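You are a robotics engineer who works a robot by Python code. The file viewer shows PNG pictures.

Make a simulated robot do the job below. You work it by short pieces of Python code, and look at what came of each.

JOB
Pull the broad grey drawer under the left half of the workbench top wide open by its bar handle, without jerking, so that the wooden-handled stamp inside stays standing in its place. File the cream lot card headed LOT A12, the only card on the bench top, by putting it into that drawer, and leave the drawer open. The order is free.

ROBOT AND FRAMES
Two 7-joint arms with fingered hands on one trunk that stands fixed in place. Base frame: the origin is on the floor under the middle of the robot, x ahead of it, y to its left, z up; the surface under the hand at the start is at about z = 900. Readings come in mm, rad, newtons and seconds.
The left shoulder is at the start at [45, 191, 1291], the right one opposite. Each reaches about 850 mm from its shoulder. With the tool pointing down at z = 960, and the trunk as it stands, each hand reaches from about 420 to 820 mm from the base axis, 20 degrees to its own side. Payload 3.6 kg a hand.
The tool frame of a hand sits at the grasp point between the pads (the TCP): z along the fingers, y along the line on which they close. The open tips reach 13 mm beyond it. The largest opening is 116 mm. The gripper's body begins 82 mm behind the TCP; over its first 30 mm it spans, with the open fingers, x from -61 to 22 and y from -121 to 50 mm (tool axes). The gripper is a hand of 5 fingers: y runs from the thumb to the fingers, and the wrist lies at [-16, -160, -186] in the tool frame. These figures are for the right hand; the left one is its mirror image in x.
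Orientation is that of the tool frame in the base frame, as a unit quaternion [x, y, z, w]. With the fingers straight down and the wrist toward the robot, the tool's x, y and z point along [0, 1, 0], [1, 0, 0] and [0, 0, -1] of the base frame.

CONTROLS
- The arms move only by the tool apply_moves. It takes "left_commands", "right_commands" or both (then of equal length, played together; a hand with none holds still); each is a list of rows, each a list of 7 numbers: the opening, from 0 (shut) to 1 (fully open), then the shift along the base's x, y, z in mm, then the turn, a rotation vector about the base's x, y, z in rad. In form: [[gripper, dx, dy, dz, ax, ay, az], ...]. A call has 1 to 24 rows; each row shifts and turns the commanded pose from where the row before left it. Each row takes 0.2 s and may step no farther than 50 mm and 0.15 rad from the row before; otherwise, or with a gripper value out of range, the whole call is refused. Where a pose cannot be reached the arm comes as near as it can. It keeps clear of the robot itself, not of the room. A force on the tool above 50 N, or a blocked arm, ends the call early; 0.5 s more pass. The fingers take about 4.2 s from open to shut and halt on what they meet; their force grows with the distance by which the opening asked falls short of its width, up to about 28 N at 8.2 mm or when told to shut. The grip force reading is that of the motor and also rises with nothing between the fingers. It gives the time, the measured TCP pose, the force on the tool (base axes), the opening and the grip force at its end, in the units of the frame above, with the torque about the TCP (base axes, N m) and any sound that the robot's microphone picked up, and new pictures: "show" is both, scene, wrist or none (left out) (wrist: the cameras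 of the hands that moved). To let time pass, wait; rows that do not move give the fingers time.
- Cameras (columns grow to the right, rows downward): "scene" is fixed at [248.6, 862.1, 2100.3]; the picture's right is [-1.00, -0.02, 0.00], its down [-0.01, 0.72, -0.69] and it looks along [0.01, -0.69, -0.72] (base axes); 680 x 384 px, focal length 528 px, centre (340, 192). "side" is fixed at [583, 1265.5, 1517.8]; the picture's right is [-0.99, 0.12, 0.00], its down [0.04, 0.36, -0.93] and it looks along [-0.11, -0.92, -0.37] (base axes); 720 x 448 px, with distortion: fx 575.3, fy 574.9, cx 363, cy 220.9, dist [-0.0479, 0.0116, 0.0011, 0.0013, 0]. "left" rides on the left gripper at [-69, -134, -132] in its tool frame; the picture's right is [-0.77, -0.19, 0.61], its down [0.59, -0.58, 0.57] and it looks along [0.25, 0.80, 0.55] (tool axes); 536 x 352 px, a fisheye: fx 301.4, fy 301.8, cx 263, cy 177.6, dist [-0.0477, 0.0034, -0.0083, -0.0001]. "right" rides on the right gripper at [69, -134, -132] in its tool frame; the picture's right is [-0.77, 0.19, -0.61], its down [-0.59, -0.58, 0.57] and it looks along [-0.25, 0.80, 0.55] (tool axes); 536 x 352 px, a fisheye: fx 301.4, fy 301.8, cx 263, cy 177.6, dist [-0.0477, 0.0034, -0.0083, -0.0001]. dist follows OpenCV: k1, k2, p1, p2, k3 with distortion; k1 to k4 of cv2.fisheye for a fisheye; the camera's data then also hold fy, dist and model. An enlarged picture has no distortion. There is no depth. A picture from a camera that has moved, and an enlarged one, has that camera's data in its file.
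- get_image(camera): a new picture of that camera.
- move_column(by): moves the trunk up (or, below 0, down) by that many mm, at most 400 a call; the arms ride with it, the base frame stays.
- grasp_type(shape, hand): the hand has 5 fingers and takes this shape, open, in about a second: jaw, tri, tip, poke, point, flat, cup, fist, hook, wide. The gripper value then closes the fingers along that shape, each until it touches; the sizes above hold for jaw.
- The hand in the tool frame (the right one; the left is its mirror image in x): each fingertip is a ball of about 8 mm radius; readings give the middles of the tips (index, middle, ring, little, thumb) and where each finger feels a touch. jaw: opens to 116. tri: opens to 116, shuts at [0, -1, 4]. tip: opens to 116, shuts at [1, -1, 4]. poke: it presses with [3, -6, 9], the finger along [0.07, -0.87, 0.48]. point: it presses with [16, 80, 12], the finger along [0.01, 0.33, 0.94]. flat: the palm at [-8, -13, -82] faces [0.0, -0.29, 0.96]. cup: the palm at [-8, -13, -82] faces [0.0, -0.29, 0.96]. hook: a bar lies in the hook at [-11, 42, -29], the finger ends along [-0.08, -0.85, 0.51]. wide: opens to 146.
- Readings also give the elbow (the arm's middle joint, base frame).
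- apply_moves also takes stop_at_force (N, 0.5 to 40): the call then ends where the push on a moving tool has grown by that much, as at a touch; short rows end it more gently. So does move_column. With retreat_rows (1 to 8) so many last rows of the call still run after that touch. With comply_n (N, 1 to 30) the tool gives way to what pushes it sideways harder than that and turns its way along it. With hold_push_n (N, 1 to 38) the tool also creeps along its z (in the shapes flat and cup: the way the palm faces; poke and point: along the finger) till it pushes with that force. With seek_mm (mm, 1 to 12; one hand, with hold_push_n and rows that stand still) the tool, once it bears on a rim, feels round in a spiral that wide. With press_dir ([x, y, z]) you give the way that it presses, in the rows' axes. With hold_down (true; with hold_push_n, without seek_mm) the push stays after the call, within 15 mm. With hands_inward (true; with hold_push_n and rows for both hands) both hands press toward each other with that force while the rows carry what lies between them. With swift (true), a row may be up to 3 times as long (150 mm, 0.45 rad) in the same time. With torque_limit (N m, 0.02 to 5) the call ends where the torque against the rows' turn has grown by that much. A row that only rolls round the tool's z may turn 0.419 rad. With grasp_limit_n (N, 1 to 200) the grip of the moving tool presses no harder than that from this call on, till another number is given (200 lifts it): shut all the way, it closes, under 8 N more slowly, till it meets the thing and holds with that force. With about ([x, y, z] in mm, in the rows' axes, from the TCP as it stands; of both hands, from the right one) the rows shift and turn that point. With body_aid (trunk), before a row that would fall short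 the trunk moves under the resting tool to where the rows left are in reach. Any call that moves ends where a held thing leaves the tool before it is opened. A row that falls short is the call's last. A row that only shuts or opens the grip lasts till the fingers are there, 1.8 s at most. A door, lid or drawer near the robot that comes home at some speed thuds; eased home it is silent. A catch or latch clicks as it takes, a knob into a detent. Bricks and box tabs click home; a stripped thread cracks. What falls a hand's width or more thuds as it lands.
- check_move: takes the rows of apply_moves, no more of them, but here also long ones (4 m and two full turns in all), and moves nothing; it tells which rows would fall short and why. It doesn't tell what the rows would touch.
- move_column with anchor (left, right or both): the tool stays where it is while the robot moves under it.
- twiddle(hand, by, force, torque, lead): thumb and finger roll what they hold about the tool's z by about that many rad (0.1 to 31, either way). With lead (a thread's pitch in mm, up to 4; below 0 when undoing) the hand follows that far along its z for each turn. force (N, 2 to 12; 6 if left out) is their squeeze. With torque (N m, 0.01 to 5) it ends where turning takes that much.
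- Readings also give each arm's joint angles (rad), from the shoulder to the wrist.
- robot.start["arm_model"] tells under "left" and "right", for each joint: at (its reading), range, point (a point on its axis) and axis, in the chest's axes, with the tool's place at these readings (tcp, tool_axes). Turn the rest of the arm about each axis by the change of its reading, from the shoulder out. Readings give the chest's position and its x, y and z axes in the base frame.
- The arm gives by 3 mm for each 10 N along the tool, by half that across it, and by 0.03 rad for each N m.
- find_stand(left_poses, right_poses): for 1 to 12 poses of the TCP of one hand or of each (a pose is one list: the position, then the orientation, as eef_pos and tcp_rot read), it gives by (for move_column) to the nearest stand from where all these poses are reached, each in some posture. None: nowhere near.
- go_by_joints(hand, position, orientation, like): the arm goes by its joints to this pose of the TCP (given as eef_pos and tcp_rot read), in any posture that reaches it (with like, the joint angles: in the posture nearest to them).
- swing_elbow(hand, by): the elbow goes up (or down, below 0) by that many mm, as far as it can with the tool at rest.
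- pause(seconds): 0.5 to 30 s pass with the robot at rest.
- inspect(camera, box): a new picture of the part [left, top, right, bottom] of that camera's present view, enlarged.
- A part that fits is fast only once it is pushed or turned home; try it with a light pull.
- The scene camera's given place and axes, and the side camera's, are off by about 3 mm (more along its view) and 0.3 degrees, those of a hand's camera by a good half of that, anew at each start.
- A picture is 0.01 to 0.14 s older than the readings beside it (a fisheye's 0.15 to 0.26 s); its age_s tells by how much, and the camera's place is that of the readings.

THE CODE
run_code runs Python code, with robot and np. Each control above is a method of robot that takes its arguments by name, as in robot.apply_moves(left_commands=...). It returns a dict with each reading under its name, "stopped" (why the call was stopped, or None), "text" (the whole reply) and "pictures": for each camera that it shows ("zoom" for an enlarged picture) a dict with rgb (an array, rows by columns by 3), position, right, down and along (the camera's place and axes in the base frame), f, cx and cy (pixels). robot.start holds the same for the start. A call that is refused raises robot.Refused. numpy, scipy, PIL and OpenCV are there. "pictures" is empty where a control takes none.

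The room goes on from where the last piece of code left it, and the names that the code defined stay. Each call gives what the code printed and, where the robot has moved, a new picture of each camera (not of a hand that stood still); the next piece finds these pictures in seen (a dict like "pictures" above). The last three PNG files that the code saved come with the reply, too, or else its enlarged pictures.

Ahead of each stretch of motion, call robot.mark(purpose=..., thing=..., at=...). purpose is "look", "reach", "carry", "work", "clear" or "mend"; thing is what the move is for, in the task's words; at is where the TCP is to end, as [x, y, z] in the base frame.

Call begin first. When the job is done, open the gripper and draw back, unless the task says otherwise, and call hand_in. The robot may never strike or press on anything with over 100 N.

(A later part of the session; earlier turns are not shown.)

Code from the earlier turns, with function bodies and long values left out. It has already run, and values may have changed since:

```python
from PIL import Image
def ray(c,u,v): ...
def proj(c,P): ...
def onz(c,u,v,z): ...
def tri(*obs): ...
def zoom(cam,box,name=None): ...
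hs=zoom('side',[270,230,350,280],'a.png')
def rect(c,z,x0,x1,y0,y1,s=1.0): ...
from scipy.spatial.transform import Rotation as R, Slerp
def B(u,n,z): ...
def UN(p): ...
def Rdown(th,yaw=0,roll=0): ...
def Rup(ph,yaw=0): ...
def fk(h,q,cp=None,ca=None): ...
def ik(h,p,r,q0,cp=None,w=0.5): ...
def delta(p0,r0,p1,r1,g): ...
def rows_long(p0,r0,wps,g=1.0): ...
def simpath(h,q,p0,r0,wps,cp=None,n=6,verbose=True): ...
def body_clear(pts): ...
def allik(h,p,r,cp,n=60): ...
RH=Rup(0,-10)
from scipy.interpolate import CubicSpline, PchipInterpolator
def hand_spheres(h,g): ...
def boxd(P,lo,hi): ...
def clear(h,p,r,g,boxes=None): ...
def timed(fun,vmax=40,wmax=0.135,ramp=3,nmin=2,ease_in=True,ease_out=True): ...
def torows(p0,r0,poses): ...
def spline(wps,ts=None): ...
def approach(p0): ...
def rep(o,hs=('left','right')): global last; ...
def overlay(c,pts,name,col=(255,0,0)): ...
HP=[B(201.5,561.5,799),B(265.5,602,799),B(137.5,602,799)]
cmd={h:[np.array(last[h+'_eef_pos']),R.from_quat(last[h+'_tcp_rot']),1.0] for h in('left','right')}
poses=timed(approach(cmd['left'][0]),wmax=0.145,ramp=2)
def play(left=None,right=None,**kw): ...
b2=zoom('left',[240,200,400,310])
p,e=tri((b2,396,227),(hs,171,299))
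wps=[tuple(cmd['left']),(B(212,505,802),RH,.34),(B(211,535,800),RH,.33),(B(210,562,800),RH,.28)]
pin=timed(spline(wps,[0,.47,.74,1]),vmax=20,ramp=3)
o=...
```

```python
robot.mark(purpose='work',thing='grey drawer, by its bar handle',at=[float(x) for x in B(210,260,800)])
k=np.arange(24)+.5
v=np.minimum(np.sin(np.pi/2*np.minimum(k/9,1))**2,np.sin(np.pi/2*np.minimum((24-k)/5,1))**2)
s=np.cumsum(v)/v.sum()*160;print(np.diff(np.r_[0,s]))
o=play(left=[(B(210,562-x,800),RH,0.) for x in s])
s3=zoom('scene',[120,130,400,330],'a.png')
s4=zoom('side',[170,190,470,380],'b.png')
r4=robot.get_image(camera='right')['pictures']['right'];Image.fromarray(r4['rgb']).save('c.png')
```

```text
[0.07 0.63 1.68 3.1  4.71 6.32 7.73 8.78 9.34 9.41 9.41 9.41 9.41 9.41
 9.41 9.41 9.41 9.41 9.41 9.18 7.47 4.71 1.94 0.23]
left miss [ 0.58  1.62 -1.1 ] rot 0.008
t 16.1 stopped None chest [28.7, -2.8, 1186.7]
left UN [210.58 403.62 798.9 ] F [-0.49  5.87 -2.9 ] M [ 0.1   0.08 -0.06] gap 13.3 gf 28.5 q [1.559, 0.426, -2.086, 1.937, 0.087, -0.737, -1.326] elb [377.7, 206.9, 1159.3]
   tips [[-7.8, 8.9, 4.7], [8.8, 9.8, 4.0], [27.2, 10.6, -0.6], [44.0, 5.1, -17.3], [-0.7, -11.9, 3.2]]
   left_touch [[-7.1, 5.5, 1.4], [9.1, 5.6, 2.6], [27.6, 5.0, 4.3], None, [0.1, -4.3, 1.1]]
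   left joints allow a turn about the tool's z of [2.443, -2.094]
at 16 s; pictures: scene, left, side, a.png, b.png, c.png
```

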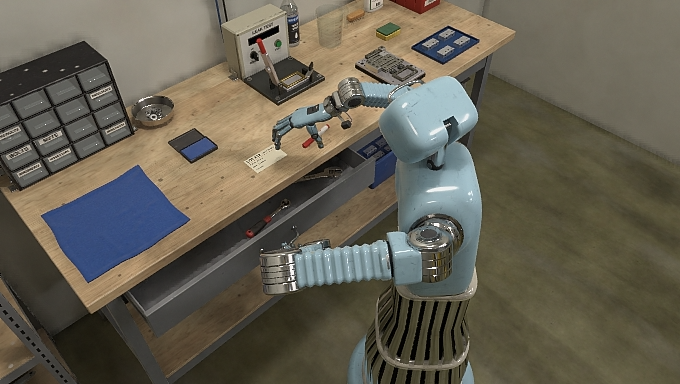

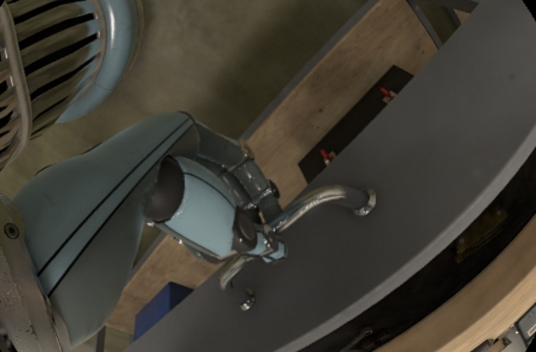

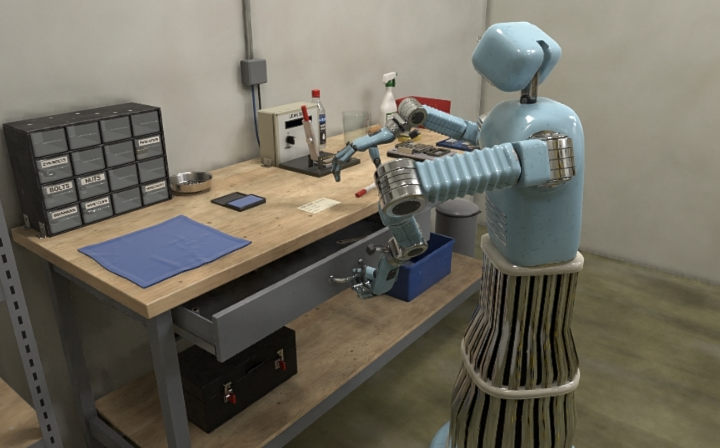

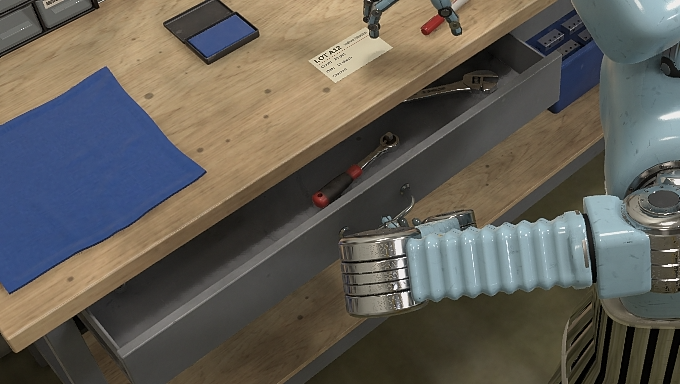

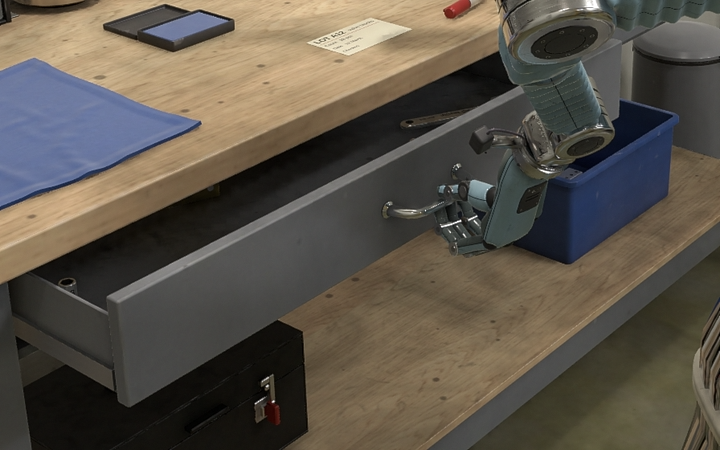

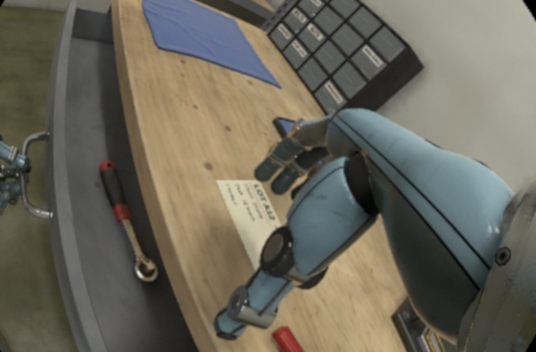

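```python
def bright(z,name,g=0.5):
    Image.fromarray((255*(z['rgb']/255.)**g).astype(np.uint8)).save(name)
st1=zoom('left',[430,180,536,290]);bright(st1,'a.png')
st2=zoom('side',[225,250,295,295]);bright(st2,'b.png')
st3=zoom('side',[160,285,240,365]);bright(st3,'c.png')
print(robot.check_move(left_commands=torows(*cmd['left'][:2],[(B(210,n,800),RH,0.) for n in range(390,150,-15)]))['text'])
```

```text
every row is in reach
left fingertips at the last pose, as now bent (base frame): [[274.0, 33.0, 792.0], [260.0, 24.0, 791.0], [242.0, 17.0, 791.0], [219.0, 21.0, 796.0], [267.0, 30.0, 812.0]]
at 16 s; pictures: scene, side, a.png, b.png, c.png
```

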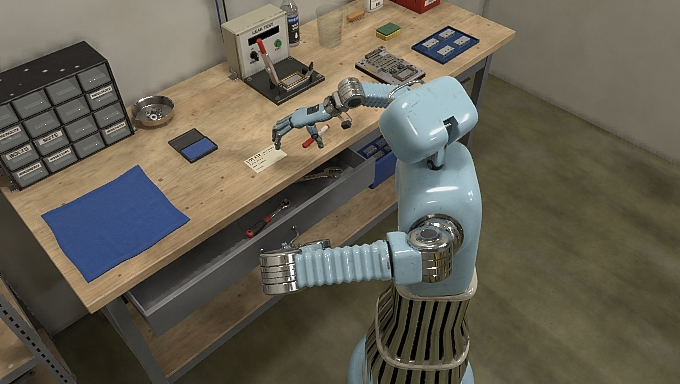

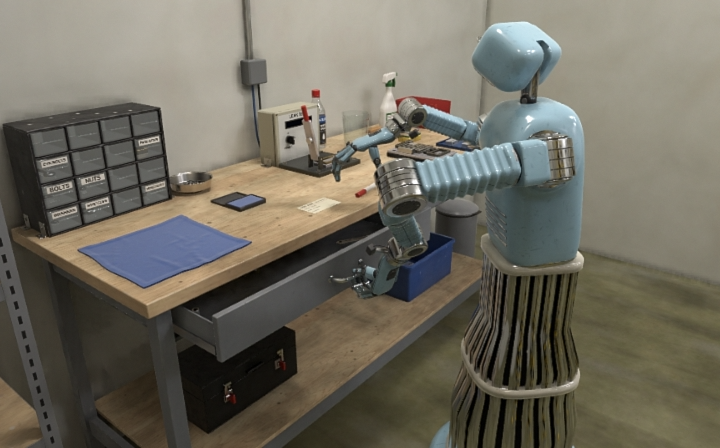

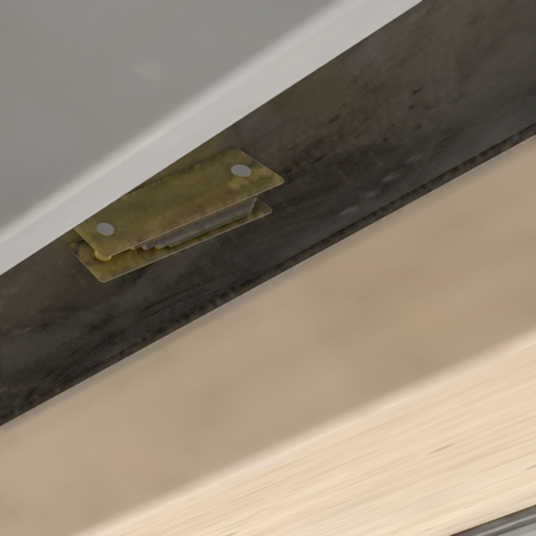

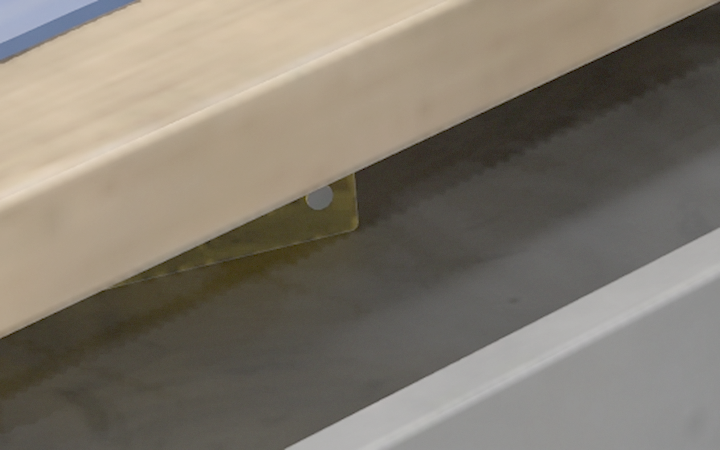

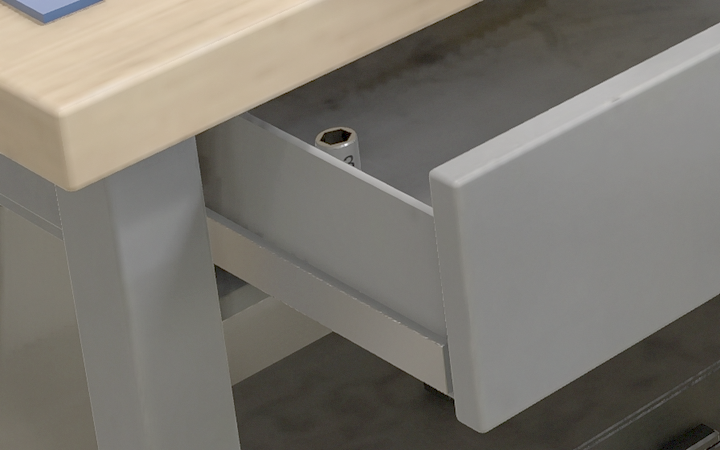

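```python
steps=[1,2.5,4]+[10]*19+[4,2]
s=np.cumsum(steps)
robot.mark(purpose='work',thing='grey drawer, by its bar handle',at=[float(x) for x in B(210,402-s[-1],800)])
o=play(left=[(B(210,402-x,800),RH,0.) for x in s],stop_at_force=7)
print(o['text'][:600])
s3=zoom('scene',[120,130,420,370],'a.png')
s4=zoom('side',[170,190,520,410],'b.png')
r4=robot.get_image(camera='right')['pictures']['right'];Image.fromarray(r4['rgb']).save('c.png')
```

```text
left miss [ 0.15  1.33 -1.7 ] rot 0.011
t 25.2 stopped None chest [28.7, -2.5, 1186.6]
left UN [210.15 199.83 798.3 ] F [-3.32  4.88 -6.  ] M [ 0.04  0.09 -0.08] gap 11.6 gf 27.9 q [1.216, 0.826, -2.253, 2.449, -0.386, -1.073, -1.475] elb [318.5, 356.1, 1100.3]
   tips [[-9.4, 8.4, 4.0], [10.2, 10.5, 4.1], [27.4, 8.4, 0.4], [44.0, 5.1, -17.3], [-0.7, -11.9, 3.2]]
   left_touch [[-8.4, 4.6, 2.8], [10.4, 5.6, 3.1], [27.6, 5.6, 5.3], None, [0.2, -6.2, 0.6]]
   left joints allow a turn about the tool's z of [0.349, -3.491]
time_s: 25.2
left_eef_pos: [289.9, 7.3, 798.3]
left_tcp_rot: [-0.214, 0.678, -0.671, 0.211]
left_ft_force: [1.1, -5.8, -6.0]
left_moment: [0.09, -0.04, -0.08]
left_finger_gap: 11.6
left_grip_force: 27.9
left_shape: jaw
left_fingertips: [[-9.4, 8.4, 4.0], [10.2, 10.5, 4.1], [27.4, 8.4, 0.4], [44.0, 5.1, -17.3], [-0.7, -11.9, 3.2]]
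left_touch: [[-8.4, 4.6, 2.8], [10.4, 5.6, 3.1], [27.6, 5.6, 5.3], -, [0.2, -6.2, 0.6]]
left_joint angles: [1.216, 0.826, -2.253, 2.449, -0.386, -1.073, -1.475]
left_elbow: [318.5, 356.1, 1100.3]
right_eef_pos: [394.5, -379.9, 1005.7]
right_tcp_rot: [0.707, 0.707, 0.0
at 25 s; pictures: scene, left, side, a.png, b.png, c.png
```

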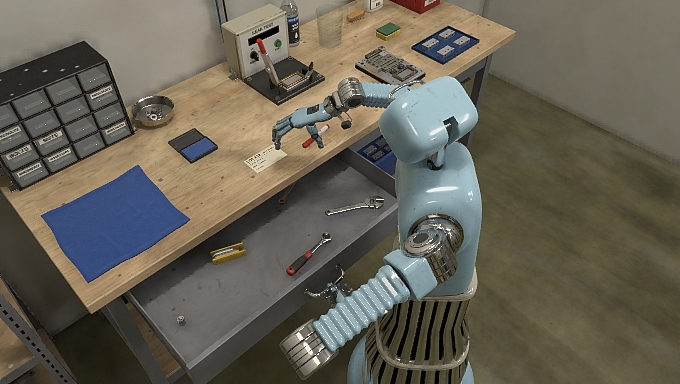

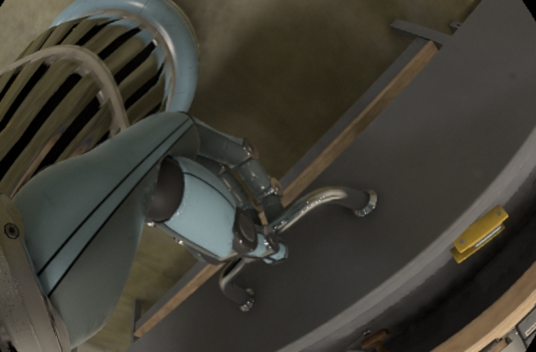

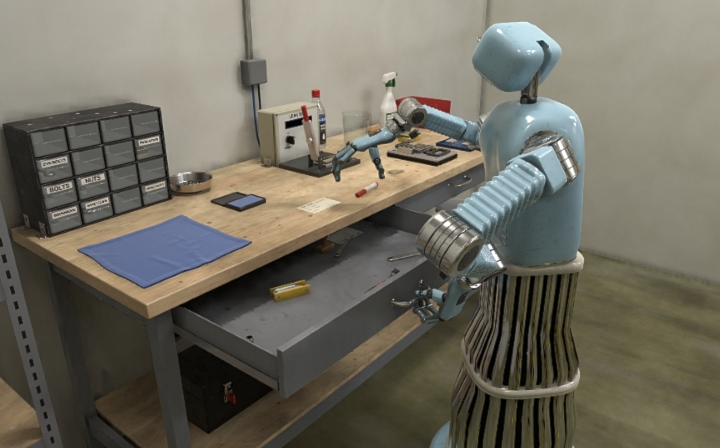

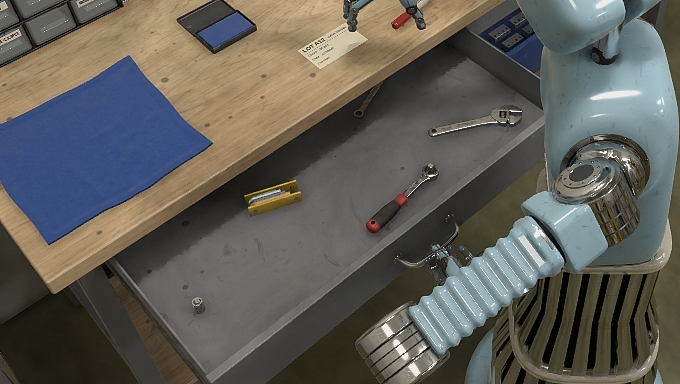

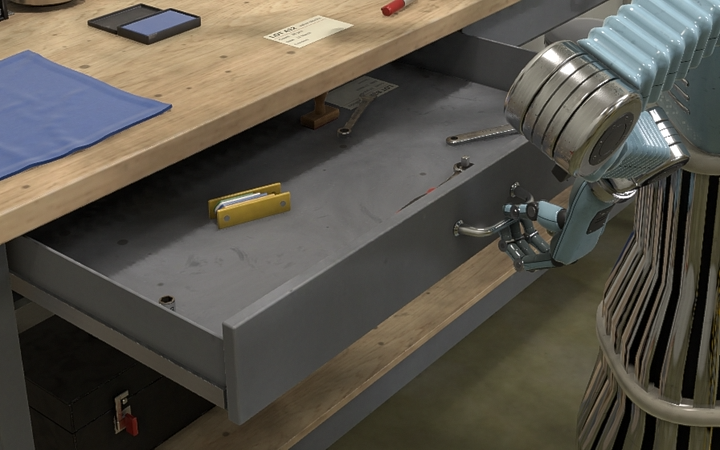

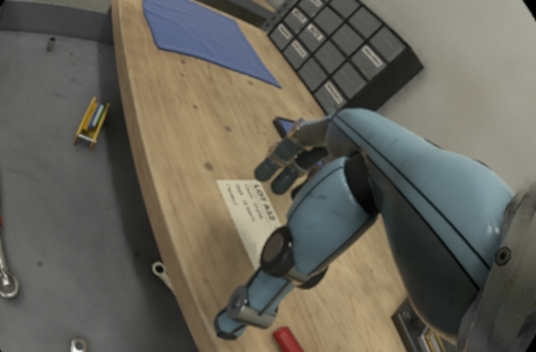

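```python
st1=zoom('left',[320,250,536,352]);bright(st1,'a.png',.45)
st2=zoom('side',[295,210,385,270]);bright(st2,'b.png')
st3=zoom('left',[0,0,230,180]);bright(st3,'c.png',.8)
print(robot.check_move(left_commands=torows(*cmd['left'][:2],[(B(210,n,800),RH,0.) for n in range(190,60,-10)]))['text'])
```

```text
left hand would fall short: row 9 (row 9: joint 3, 4 at its end (1 is at the shoulder); short by 11.0 mm and 0.0 rad; another posture of the arm reaches the last pose; with body_aid the robot looks for a place from which the rows are in reach)
left fingertips at the last pose, as now bent (base frame): [[207.0, 102.0, 792.0], [191.0, 91.0, 791.0], [175.0, 85.0, 792.0], [151.0, 89.0, 796.0], [199.0, 98.0, 812.0]]
at 25 s; pictures: scene, side, a.png, b.png, c.png
```

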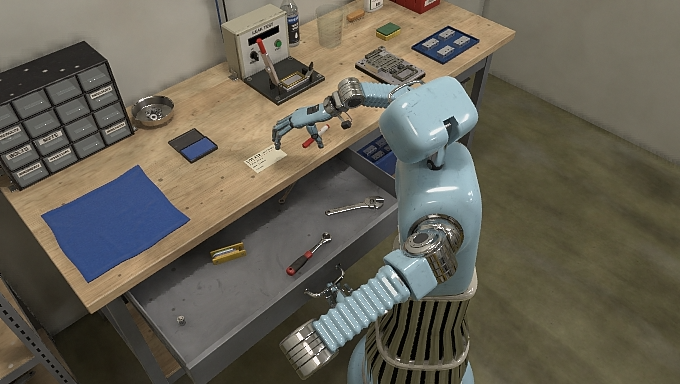

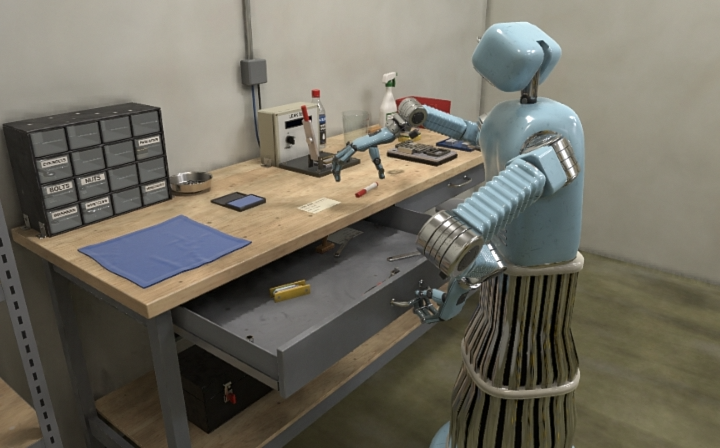

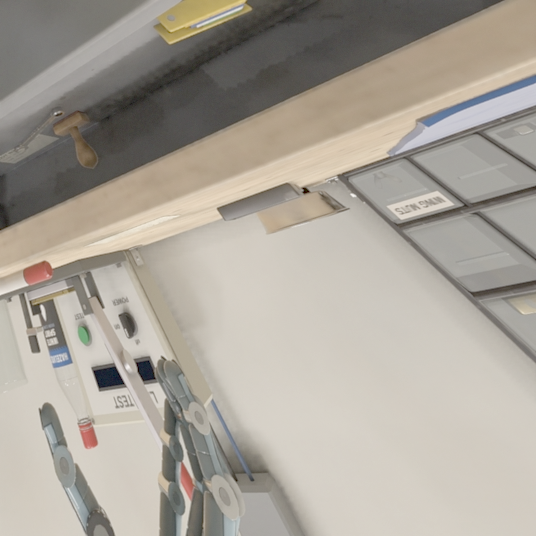

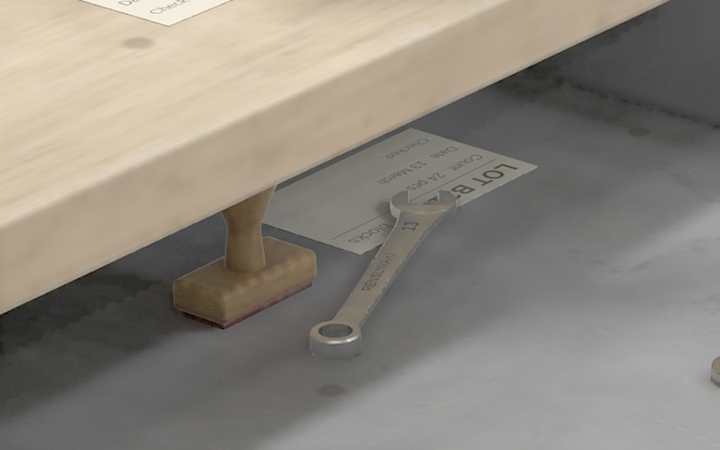

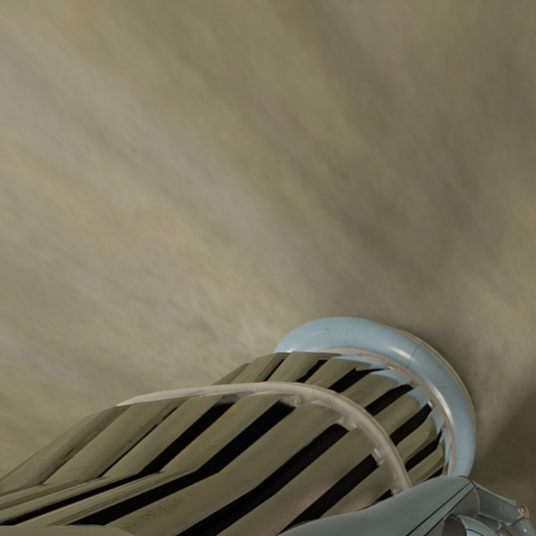

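```python
p,e=tri((st2,335,333),(s3,358,113));print('spanner ring',UN(p),e)
p,e=tri((st2,335,333),(r4,158,268));print('spanner ring',UN(p),e)
p,e=tri((s4,452,140),(r4,79,345));print('adj ring',UN(p),e)
p,e=tri((st2,245,265),(st1,73,126));print('stamp',UN(p),e)
for q in [(412,127),(538,167),(360,254),(222,329)]: print(UN(onz(st2,*q,760)))
print('front top',[UN(onz(s4,*q,856)) for q in [(224,323),(234,329),(520,143)]])
for q in [(634,180),(631,235),(612,275),(597,315)]:
    o_,d=ray(s4,*q);print(q,[ (o_+d*(y-o_[1])/d[1]).round() for y in(-60,-100)])
r5=zoom('right',[0,20,200,352]);bright(r5,'a.png',.7)
s5=zoom('scene',[330,200,490,384]);bright(s5,'b.png',.7)
st4=zoom('left',[350,290,470,352]);bright(st4,'c.png',.4)
```

```text
spanner ring [ 76.74 588.79 763.18] [3.4, 3.4]
spanner ring [ 70.94 590.59 759.58] [0.9, 0.9]
adj ring [-10.87 444.97 755.85] [0.9, 0.9]
stamp [ 56.87 653.04 764.91] [3.0, 3.0]
[-123.4   708.44  760.  ]
[-121.53  632.47  760.  ]
[  3.35 633.08 760.  ]
[ 98.08 628.48 760.  ]
front top [array([644.19, 254.21, 856.  ]), array([645.32, 239.08, 856.  ]), array([114.41, 246.39, 856.  ])]
(634, 180) [array([107., -60., 809.]), array([  93., -100.,  788.])]
(631, 235) [array([105., -60., 726.]), array([  91., -100.,  702.])]
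(612, 275) [array([127., -60., 666.]), array([ 113., -100.,  640.])]
(597, 315) [array([144., -60., 603.]), array([ 131., -100.,  575.])]
at 25 s; pictures: a.png, b.png, c.png
```

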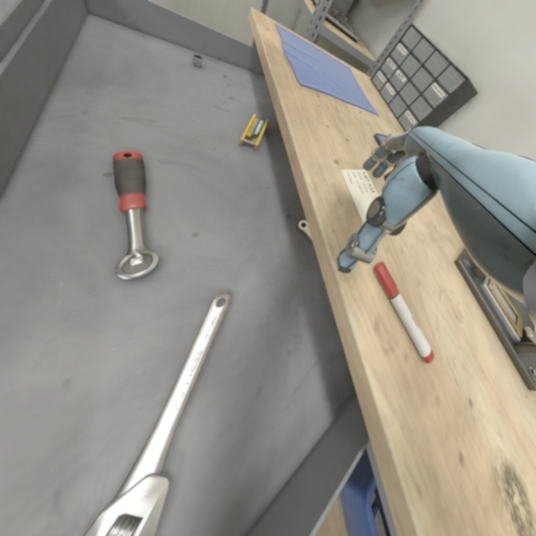

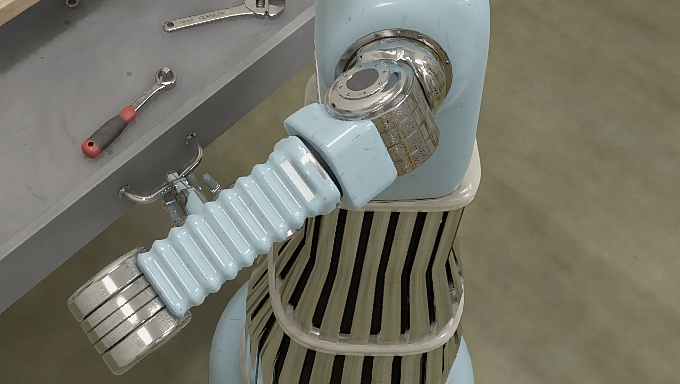

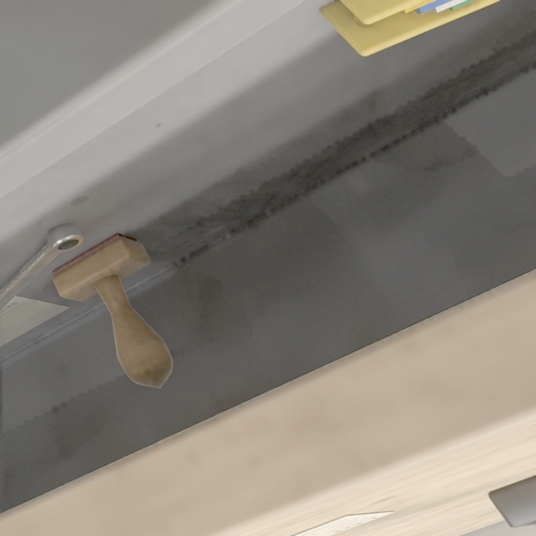

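```python
print('back wall',UN(onz(st4,350,172,752)),UN(onz(st4,500,88,752)))
steps=[.7,2,3]+[3.5]*13+[2.5,1.3]
s=np.cumsum(steps)
robot.mark(purpose='work',thing='grey drawer, by its bar handle',at=[float(x) for x in B(210,198.5-s[-1],799)])
o=play(left=[(B(210-.5*min(1,x/15),198.5-x,800-min(1,x/15)),RH,0.) for x in s],stop_at_force=6)
print(o['text'][:300])
s3=zoom('scene',[120,130,420,384],'a.png')
s4=zoom('side',[170,190,520,420],'b.png')
```

```text
back wall [214.9  743.37 752.  ] [319.5  740.64 752.  ]
left miss [-0.2  -0.52 -1.6 ] rot 0.009
t 29.3 stopped None chest [28.4, -2.6, 1186.6]
left UN [209.3  142.98 797.4 ] F [-3.82  3.96 -3.4 ] M [ 0.04  0.04 -0.1 ] gap 11.7 gf 28.6 q [1.152, 0.915, -2.407, 2.506, -0.611, -1.117, -1.454] elb [291.5, 383.6, 1099.9]
   tips [[-8.9, 8.1, 3.9], [10.2, 10.5, 4.1], [27.4, 8.4, 0.4], [44.0, 5.1, -17.3], [-0.7, -11.9, 3.2]]
   left_touch [[-9.2, 3.9, 2.2], [10.6, 5.2, 3.2], [27.7, 3.8, 5.4], None, [0.3, -5.6, 2.4]]
   left joints allow a turn about the tool's z of [0.349, -0.524]
time_s: 29.3
left_eef_pos: [249.1, 46.9, 797.4]
left_tcp_rot: [-0.214, 0.677, -0.671, 0.212]
left_ft_force: [0.1, -5.5, -3.4]
left_moment: [0.05, 0.0, -0.1]
left_finger_gap: 11.7
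left_grip_force: 28.6
left_shape: jaw
left_fingertips: [[-8.9, 8.1, 3.9], [10.2, 10.5, 4.1], [27.4, 8.4, 0.4], [44.0, 5.1
at 29 s; pictures: scene, left, side, a.png, b.png
```

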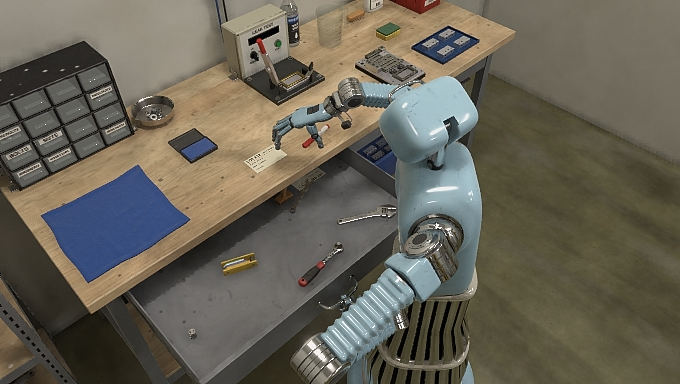

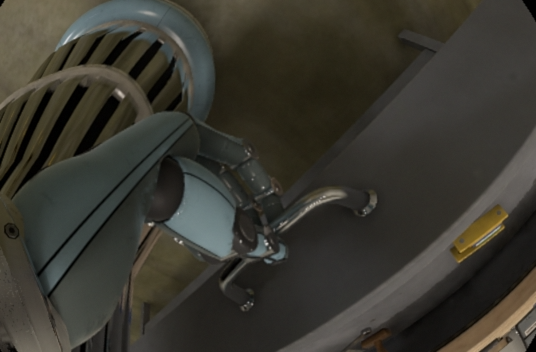

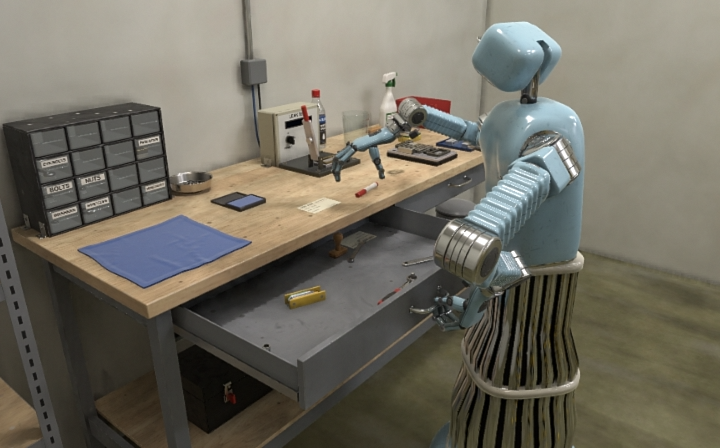

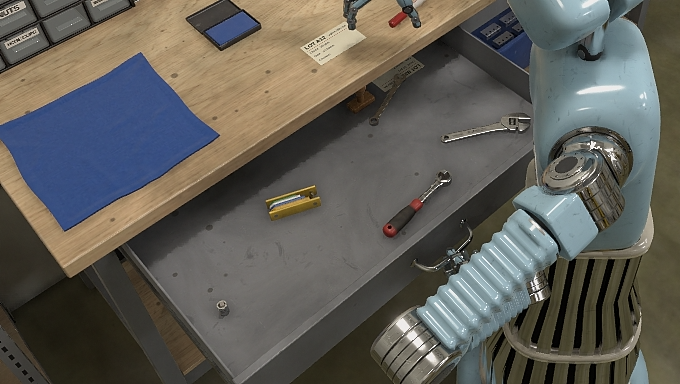

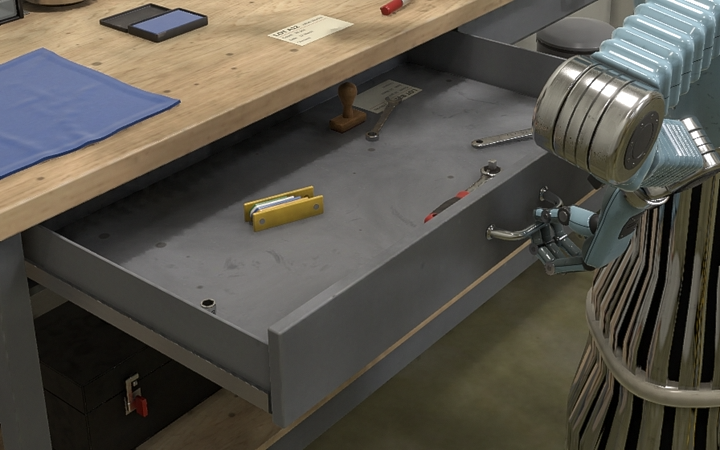

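```python
r6=zoom('right',[0,20,200,352],'a.png')
for nm,q in [('ratchet end',(427,220)),('ratchet head',(491,170)),('hex a',(253,230)),('hex b',(324,212)),('hex c',(314,203)),('ring',(372,137)),('adj',(476,146)),('stamp',(343,132))]: print(nm,UN(onz(s4,*q,754 if 'rat' not in nm else 765)))
BOXES={'top':([-1300,546,862],[750,1240,902]),'front':([-235,179,745],[648,199,858]),'bar':([138,134,793],[274,179,807]),
       'floor':([-230,199,740],[640,690,754]),'ratchet':([70,280,752],[270,345,782]),'hex':([300,430,752],[420,510,785]),'stamp':([30,570,752],[95,620,845])}
CP=np.array(last['chest position']);CA=np.array(last['chest axes']).T;cp=CP
qn=np.array(last['left_joint angles'])
for p,r in [(B(68,440,905),Rup(0,-10)),(B(64,528,902),Rup(0,-10)),(B(64,528,902),Rup(0,-20)),(B(180,430,795),Rup(40,-10)),(B(180,430,795),Rup(40,-20))]:
    q,e=ik('left',p,r,np.array([1.6,0,-1.7,1.6,0.6,-1,-1.6]));print(UN(p),q,e,fk('left',q)[2][3])
p0,r0,_=cmd['left']
ex=[(B(222,114,802),Rup(0,-12)),(B(262,108,860),Rup(-14,-18)),(B(285,135,935),Rup(-28,-22)),(B(265,215,975),Rup(-25,-22)),(B(180,340,955),Rup(-12,-18)),(B(85,450,908),Rup(0,-15))]
simpath('left',qn,p0,r0,ex,cp)
print(robot.check_move(left_commands=rows_long(p0,r0,ex,.3))['text'])
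```

```text
ratchet end [242.88 297.27 765.  ]
ratchet head [ 66.72 310.67 765.  ]
hex a [393.39 477.17 754.  ]
hex b [297.64 434.43 754.  ]
hex c [287.07 462.56 754.  ]
ring [ 69.65 534.44 754.  ]
adj [ -5.25 385.94 754.  ]
stamp [ 83.92 582.84 754.  ]
[ 68. 440. 905.] [ 1.64  0.17 -1.7   2.    0.53 -1.09 -1.56] 0.0006942925994742167 [ 373.58  113.37 1172.1 ]
[ 64. 528. 902.] [ 1.68  0.05 -1.68  1.62  0.69 -0.88 -1.75] 0.0007127746376587157 [ 362.02   74.28 1174.91]
[ 64. 528. 902.] [ 1.73  0.11 -1.74  1.62  0.76 -0.66 -1.89] 0.0017725045162081266 [ 368.19   88.33 1193.59]
[180. 430. 795.] [ 1.47  0.15 -1.54  1.4   1.35 -1.27 -2.53] 0.003485661939568465 [ 366.14  122.3  1120.95]
[180. 430. 795.] [ 1.48  0.17 -1.56  1.4   1.38 -1.25 -2.71] 0.009174337498813604 [ 368.22  126.46 1125.66]
[222. 114. 802.] q [ 1.17  1.04 -2.52  2.51 -0.77 -1.02 -1.43] err 0.0 elb [ 484.73  -94.25 1122.81] wr [244.96 -71.65 962.09]
[262. 108. 860.] q [ 1.27  1.4  -2.57  2.43 -1.45 -0.67 -1.  ] err 0.0 elb [ 477.99 -180.72 1197.17] wr [ 314.5  -105.8   970.25]
[285. 135. 935.] q [ 1.43  1.53 -2.57  2.38 -1.96 -0.68 -0.46] err 0.0 elb [ 467.84 -201.12 1234.92] wr [359.84 -93.3  988.86]
[265. 215. 975.] q [ 1.72  1.31 -2.57  2.51 -1.39 -0.65 -0.71] err 2.0 elb [ 484.19 -120.62 1265.37] wr [ 341.03   -9.79 1039.41]
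[180. 340. 955.] q [ 2.11  0.44 -2.41  2.45 -0.39 -1.01 -0.66] err 8.5 elb [ 367.48  139.38 1328.17] wr [ 231.28  129.99 1072.85]
[ 85. 450. 908.] q [ 2.3  -0.01 -2.17  1.97  0.2  -0.61 -0.63] err 0.0 elb [ 225.27  206.08 1330.16] wr [ 117.66  265.81 1068.09]
left hand would fall short: row 4, 5, 6 (row 4: joint 3, 4 at its end (1 is at the shoulder); short by 15.0 mm and 0.017 rad; another posture of the arm reaches the last pose; with body_aid the robot looks for a place from which the rows are in reach)
left fingertips at the last pose, as now bent (base frame): [[387.0, -256.0, 901.0], [371.0, -265.0, 899.0], [354.0, -271.0, 900.0], [331.0, -264.0, 904.0], [379.0, -260.0, 920.0]]
at 29 s; pictures: scene, side, a.png
```

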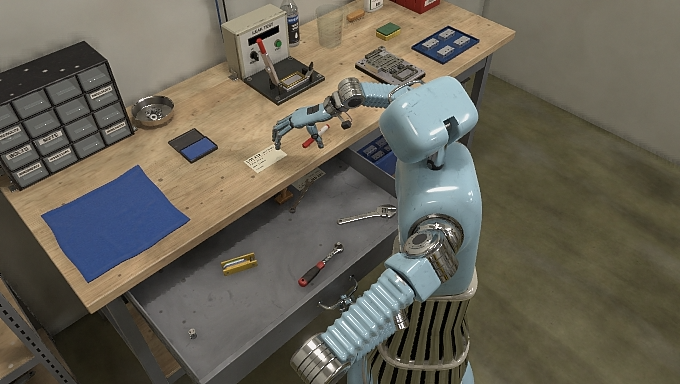

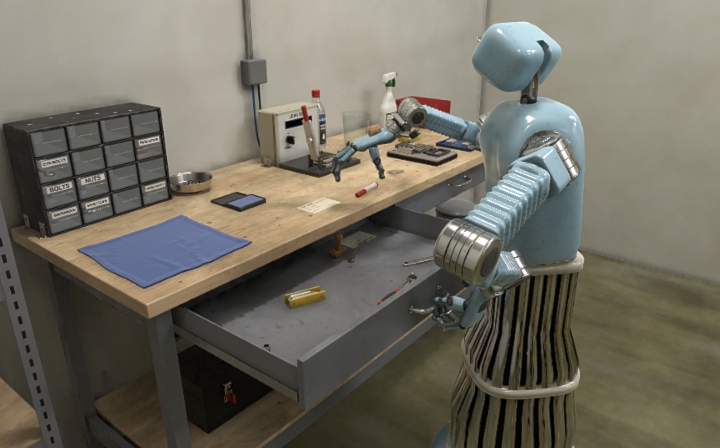

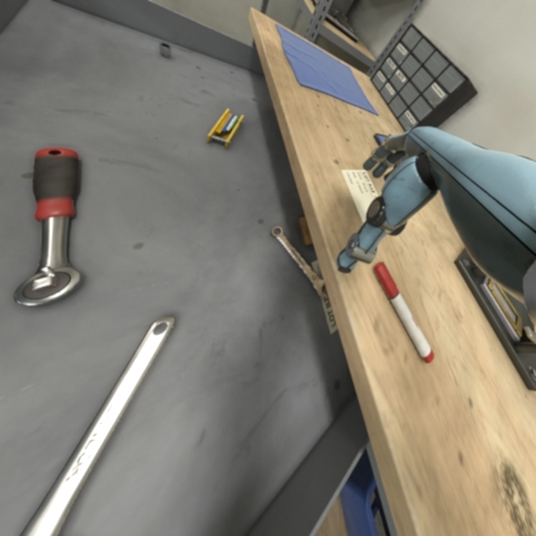

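```python
def spline2(wps,ts=None):
    if ts is None:
        ts=np.r_[0,np.cumsum([max(np.linalg.norm(b[0]-a[0]),150*(b[1]*a[1].inv()).magnitude(),1) for a,b in zip(wps,wps[1:])])];ts/=ts[-1]
    ps=PchipInterpolator(ts,UN(np.array([w[0] for w in wps])));gs=PchipInterpolator(ts,[w[2] for w in wps])
    r0=wps[0][1];rv=PchipInterpolator(ts,[(w[1]*r0.inv()).as_rotvec() for w in wps])
    return lambda t:(B(*ps(t)),R.from_rotvec(rv(t))*r0,float(gs(t)))
G=.28
ex=[(p0,r0,G),(B(216,120,799.5),Rup(0,-11),G),(B(236,106,815),Rup(-4,-14),G),(B(268,100,870),Rup(-17,-19),G),(B(285,130,930),Rup(-29,-22),G),(B(275,215,962),Rup(-29,-22),G),(B(205,340,950),Rup(-15,-19),G),(B(85,455,912),Rup(-2,-12),G)]
pex=timed(spline2(ex),vmax=32,ramp=4);print(len(pex))
q=qn
for p,r,g in pex:
    q,e=ik('left',p,r,q);pts=fk('left',q)[2]
    c=clear('left',p,r,g);print(UN(p).round(),q,'%.1f'%e,c['bar'],c['front'],c['top'],'wr',pts[5].round())
print(robot.check_move(left_commands=torows(p0,r0,pex))['text'])
```

```text
22
[210. 137. 799.] [ 1.14  0.94 -2.43  2.51 -0.65 -1.11 -1.45] 0.0 7.8 26.1 396.9 wr [126. 195. 959.]
[215. 121. 799.] [ 1.14  1.   -2.48  2.51 -0.73 -1.07 -1.44] 0.0 9.9 42.4 413.3 wr [120. 212. 960.]
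[233. 107. 812.] [ 1.19  1.13 -2.55  2.49 -0.93 -0.93 -1.36] 0.0 10.3 54.6 427.5 wr [125. 247. 961.]
[251. 102. 836.] [ 1.22  1.31 -2.57  2.45 -1.23 -0.75 -1.19] 0.0 12.6 56.8 426.7 wr [135. 281. 964.]
[265. 100. 863.] [ 1.25  1.44 -2.57  2.41 -1.58 -0.66 -0.9 ] 0.0 29.6 56.3 423.8 wr [145. 309. 968.]
[276. 105. 892.] [ 1.3   1.51 -2.57  2.37 -1.86 -0.67 -0.63] 0.0 43.6 50.6 416.0 wr [158. 326. 970.]
[283. 120. 919.] [ 1.36  1.51 -2.57  2.35 -1.99 -0.73 -0.48] 0.0 42.4 48.1 399.3 wr [176. 329. 974.]
[284. 143. 939.] [ 1.42  1.52 -2.53  2.39 -1.95 -0.69 -0.46] 0.0 48.9 37.9 376.2 wr [193. 315. 989.]
[282. 171. 953.] [ 1.46  1.48 -2.47  2.42 -1.81 -0.63 -0.51] 0.0 60.2 18.3 349.1 wr [ 211.  293. 1002.]
[277. 201. 961.] [ 1.48  1.41 -2.4   2.44 -1.63 -0.61 -0.6 ] 0.0 68.3 17.3 320.2 wr [ 229.  269. 1010.]
[271. 231. 962.] [ 1.51  1.31 -2.35  2.43 -1.43 -0.62 -0.7 ] 0.0 71.0 18.4 290.2 wr [ 246.  242. 1013.]
[258. 260. 960.] [ 1.58  1.18 -2.33  2.44 -1.17 -0.66 -0.84] 0.0 76.5 22.1 262.2 wr [ 257.  210. 1022.]
[243. 287. 957.] [ 1.67  1.04 -2.33  2.45 -0.9  -0.73 -0.94] 0.0 83.5 29.4 236.2 wr [ 264.  175. 1034.]
[225. 313. 954.] [ 1.76  0.88 -2.31  2.45 -0.66 -0.79 -0.99] 0.0 92.6 37.9 211.6 wr [ 269.  138. 1046.]
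[207. 338. 950.] [ 1.84  0.74 -2.27  2.42 -0.45 -0.83 -1.  ] 0.0 103.5 49.9 187.5 wr [ 273.  100. 1056.]
[187. 362. 946.] [ 1.89  0.61 -2.22  2.37 -0.28 -0.85 -0.99] 0.0 116.3 64.3 163.8 wr [ 276.   63. 1062.]
[167. 385. 940.] [ 1.95  0.49 -2.17  2.31 -0.12 -0.85 -0.97] 0.0 129.4 79.8 141.5 wr [ 277.   25. 1066.]
[145. 406. 933.] [ 1.99  0.37 -2.12  2.23  0.02 -0.83 -0.96] 0.0 142.5 95.9 120.5 wr [ 276.  -13. 1068.]
[123. 426. 926.] [ 2.04  0.26 -2.08  2.14  0.16 -0.81 -0.96] 0.0 158.1 111.6 101.6 wr [ 272.  -50. 1068.]
[103. 442. 919.] [ 2.07  0.17 -2.05  2.05  0.28 -0.78 -0.96] 0.0 172.9 124.7 86.9 wr [ 268.  -81. 1067.]
[ 90. 452. 914.] [ 2.09  0.1  -2.04  1.99  0.35 -0.76 -0.97] 0.0 182.3 133.2 77.6 wr [ 265. -102. 1066.]
[ 85. 455. 912.] [ 2.1   0.08 -2.03  1.97  0.38 -0.76 -0.97] 0.0 185.8 136.1 74.4 wr [ 264. -110. 1065.]
every row is in reach
left fingertips at the last pose, as now bent (base frame): [[391.0, -259.0, 905.0], [375.0, -270.0, 903.0], [359.0, -276.0, 904.0], [335.0, -270.0, 907.0], [382.0, -263.0, 924.0]]
at 29 s; pictures: scene, side
```

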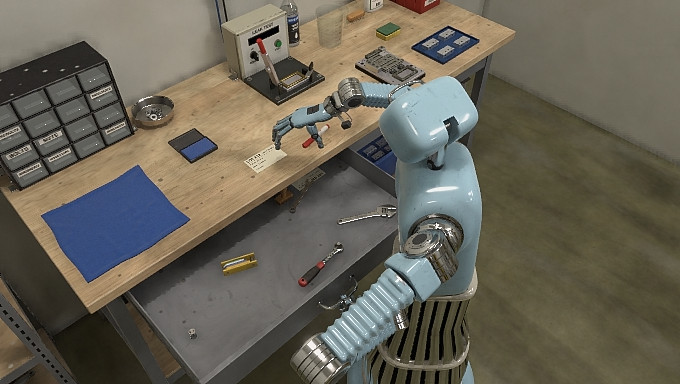

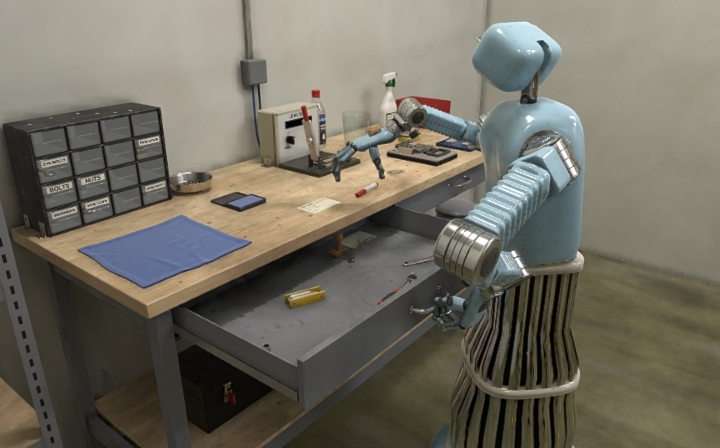

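```python
ex=[(p0,r0,G),(B(216,119,799.5),Rup(0,-11),G),(B(238,103,814),Rup(-4,-14),G),(B(270,98,870),Rup(-17,-19),G),(B(287,126,936),Rup(-30,-22),G),(B(275,215,972),Rup(-30,-22),G),(B(205,340,952),Rup(-15,-19),G),(B(85,455,912),Rup(-2,-12),G)]
pex=timed(spline2(ex),vmax=30,ramp=4);print(len(pex))
print(min(clear('left',*p)['bar'] for p in pex),min(clear('left',*p)['front'] for p in pex))
t=robot.check_move(left_commands=torows(p0,r0,pex[:24]))['text'];print(t)
if t.startswith('every'):
    robot.mark(purpose='clear',thing='bar handle of the grey drawer',at=[float(x) for x in pex[8][0]])
    o=play(left=[(p0,r0,G)])
    if o['left_finger_gap']>27 and not o['stopped']:
        o=play(left=pex[:9])
s4=zoom('side',[170,190,520,420],'b.png')
```

```text
24
7.8 25.3
every row is in reach
left fingertips at the last pose, as now bent (base frame): [[391.0, -259.0, 905.0], [375.0, -270.0, 903.0], [358.0, -275.0, 904.0], [335.0, -270.0, 907.0], [382.0, -263.0, 924.0]]
left miss [ 0.44  1.1  -2.4 ] rot 0.007
t 31.8 stopped None chest [28.2, -1.3, 1187.4]
left UN [209.94 144.6  796.6 ] F [-0.21 -0.21 -0.4 ] M [ 0.05 -0.01  0.02] gap 34.2 gf 0.0 q [1.154, 0.911, -2.405, 2.503, -0.604, -1.115, -1.456] elb [296.2, 385.6, 1101.7]
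   tips [[-8.1, 24.7, 3.8], [10.4, 23.7, 5.3], [26.5, 24.1, -0.5], [44.2, 27.0, -16.5], [0.1, -25.2, 4.9]]
   left_mean force [-0.34, 0.05, -0.54]
   right_mean force [0.06, -0.11, 0.29]
   left joints allow a turn about the tool's z of [0.349, -0.524]
left miss [-1.11 -2.14  1.37] rot 0.007
t 34.0 stopped None chest [29.0, -0.7, 1186.6]
left UN [284.82 141.42 950.6 ] F [ 0.35 -0.35 -0.7 ] M [0.01 0.01 0.06] gap 33.9 gf 0.1 q [1.126, 1.651, -2.147, 2.424, -2.091, -0.534, -0.316] elb [145.6, 490.4, 1223.2]
   tips [[-8.1, 24.7, 3.8], [10.4, 23.7, 5.3], [26.5, 24.1, -0.5], [44.2, 27.0, -16.5], [0.1, -25.2, 4.9]]
   left joints allow a turn about the tool's z of [0.0, 0.0]
at 34 s; pictures: scene, left, side, b.png
```

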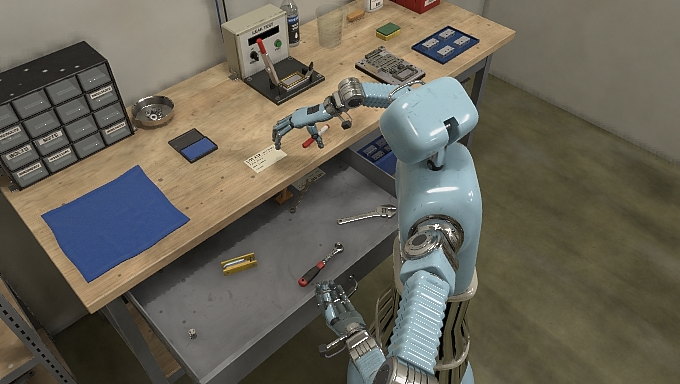

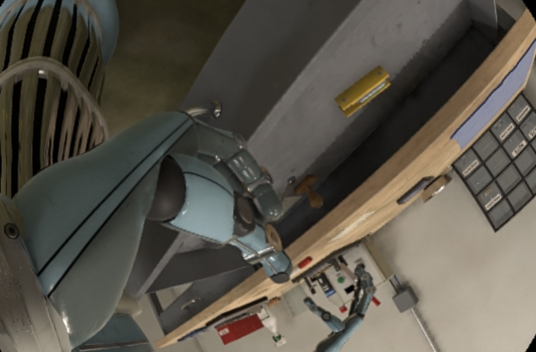

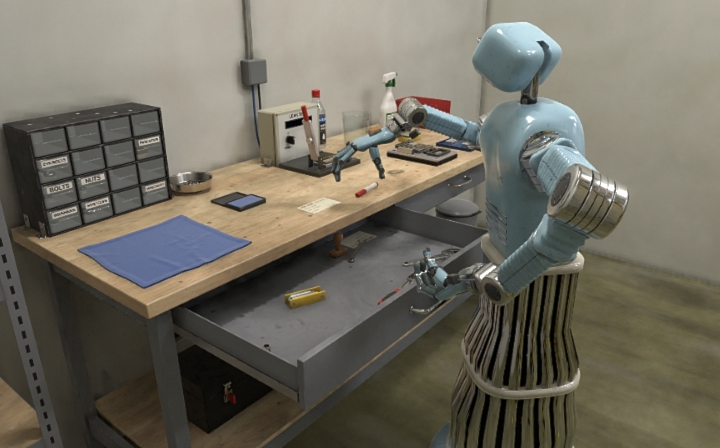

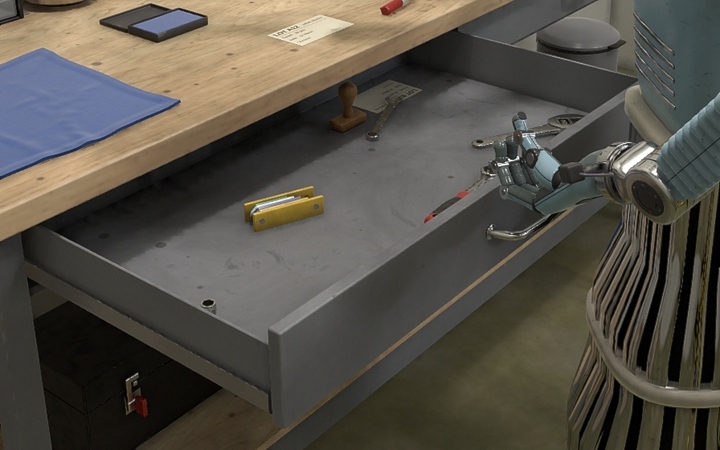

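```python
RS=Rdown(0,90)
pl=pex[9:]
f=spline2([tuple(cmd['right']),(B(42,645,968),Rdown(0,76),.66),(B(58,680,935),RS,.5),(B(59,683,920),RS,.5)])
n=len(pl);tt=(np.arange(n)+1)/n
pr=[f(float((1-np.cos(np.pi*t))/2)) for t in tt]
print([clear('right',*p,boxes={'m':([-210,605,902],[-55,650,922]),'top':BOXES['top']}) for p in pr[4::2]])
t=robot.check_move(left_commands=torows(*cmd['left'][:2],pl),right_commands=torows(*cmd['right'][:2],pr))['text'];print(t)
t2=robot.check_move(left_commands=torows(*cmd['left'][:2],pl+[pl[-1]]*2),right_commands=torows(*cmd['right'][:2],pr+[(B(59,683,915),RS,.5),(B(59,570,915),RS,.5)]))['text'];print(t2)
if t.startswith('every') and t2.startswith('every'):
    robot.mark(purpose='reach',thing='cream lot card LOT A12',at=[float(x) for x in B(59,683,915)])
    o=play(left=pl,right=pr)
    a=zoom('right',[170,130,370,330],'a.png');b=zoom('side',[270,150,400,240],'b.png');c=zoom('scene',[230,115,330,190],'c.png')
```

```text
[{'m': 79.0, 'top': 79.5}, {'m': 58.9, 'top': 66.2}, {'m': 57.0, 'top': 49.6}, {'m': 67.5, 'top': 29.8}, {'m': 70.2, 'top': 12.0}, {'m': 68.5, 'top': 4.0}]
every row is in reach
left fingertips at the last pose, as now bent (base frame): [[390.0, -260.0, 888.0], [376.0, -271.0, 889.0], [358.0, -275.0, 889.0], [335.0, -271.0, 885.0], [383.0, -263.0, 938.0]]
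right fingertips at the last pose, as now bent (base frame): [[566.0, -389.0, 915.0], [580.0, -402.0, 915.0], [593.0, -415.0, 920.0], [604.0, -426.0, 940.0], [479.0, -489.0, 916.0]]
every row is in reach
left fingertips at the last pose, as now bent (base frame): [[390.0, -260.0, 888.0], [376.0, -271.0, 889.0], [358.0, -275.0, 889.0], [335.0, -271.0, 885.0], [383.0, -263.0, 938.0]]
right fingertips at the last pose, as now bent (base frame): [[487.0, -309.0, 910.0], [500.0, -322.0, 910.0], [513.0, -335.0, 915.0], [524.0, -346.0, 935.0], [399.0, -409.0, 911.0]]
left miss [-0.57 -0.47 -0.2 ] rot 0.007
right miss [ 0.89  2.68 -0.7 ] rot 0.004
t 37.4 stopped None chest [29.3, -1.2, 1187.0]
left UN [ 84.43 454.53 911.8 ] F [ 0.07 -0.21  0.1 ] M [ 0.01  0.03 -0.01] gap 33.9 gf 0.1 q [1.922, 0.159, -1.908, 1.979, 0.457, -0.85, -1.253] elb [363.5, 86.7, 1251.8]
   tips [[-8.1, 24.7, 3.8], [10.4, 23.7, 5.3], [26.5, 24.1, -0.5], [44.2, 27.0, -16.5], [0.1, -25.2, 4.9]]
right UN [ 59.89 685.68 919.3 ] F [ 0.21 -0.35  0.3 ] M [ 0.01  0.04 -0.03] gap 57.8 gf 0.0 q [0.407, 1.133, 0.063, 1.18, 1.77, -1.312, -1.086] elb [155.5, -465.6, 1074.3]
   tips [[7.8, 35.6, 3.7], [-10.0, 37.7, 4.9], [-27.5, 37.7, -1.7], [-44.4, 40.5, -16.3], [0.1, -37.5, 5.3]]
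   left joints allow a turn about the tool's z of [0.349, -3.491]
   right joints allow a turn about the tool's z of [2.094, -0.349]
at 37 s; pictures: scene, right, left, side, a.png, b.png, c.png
```

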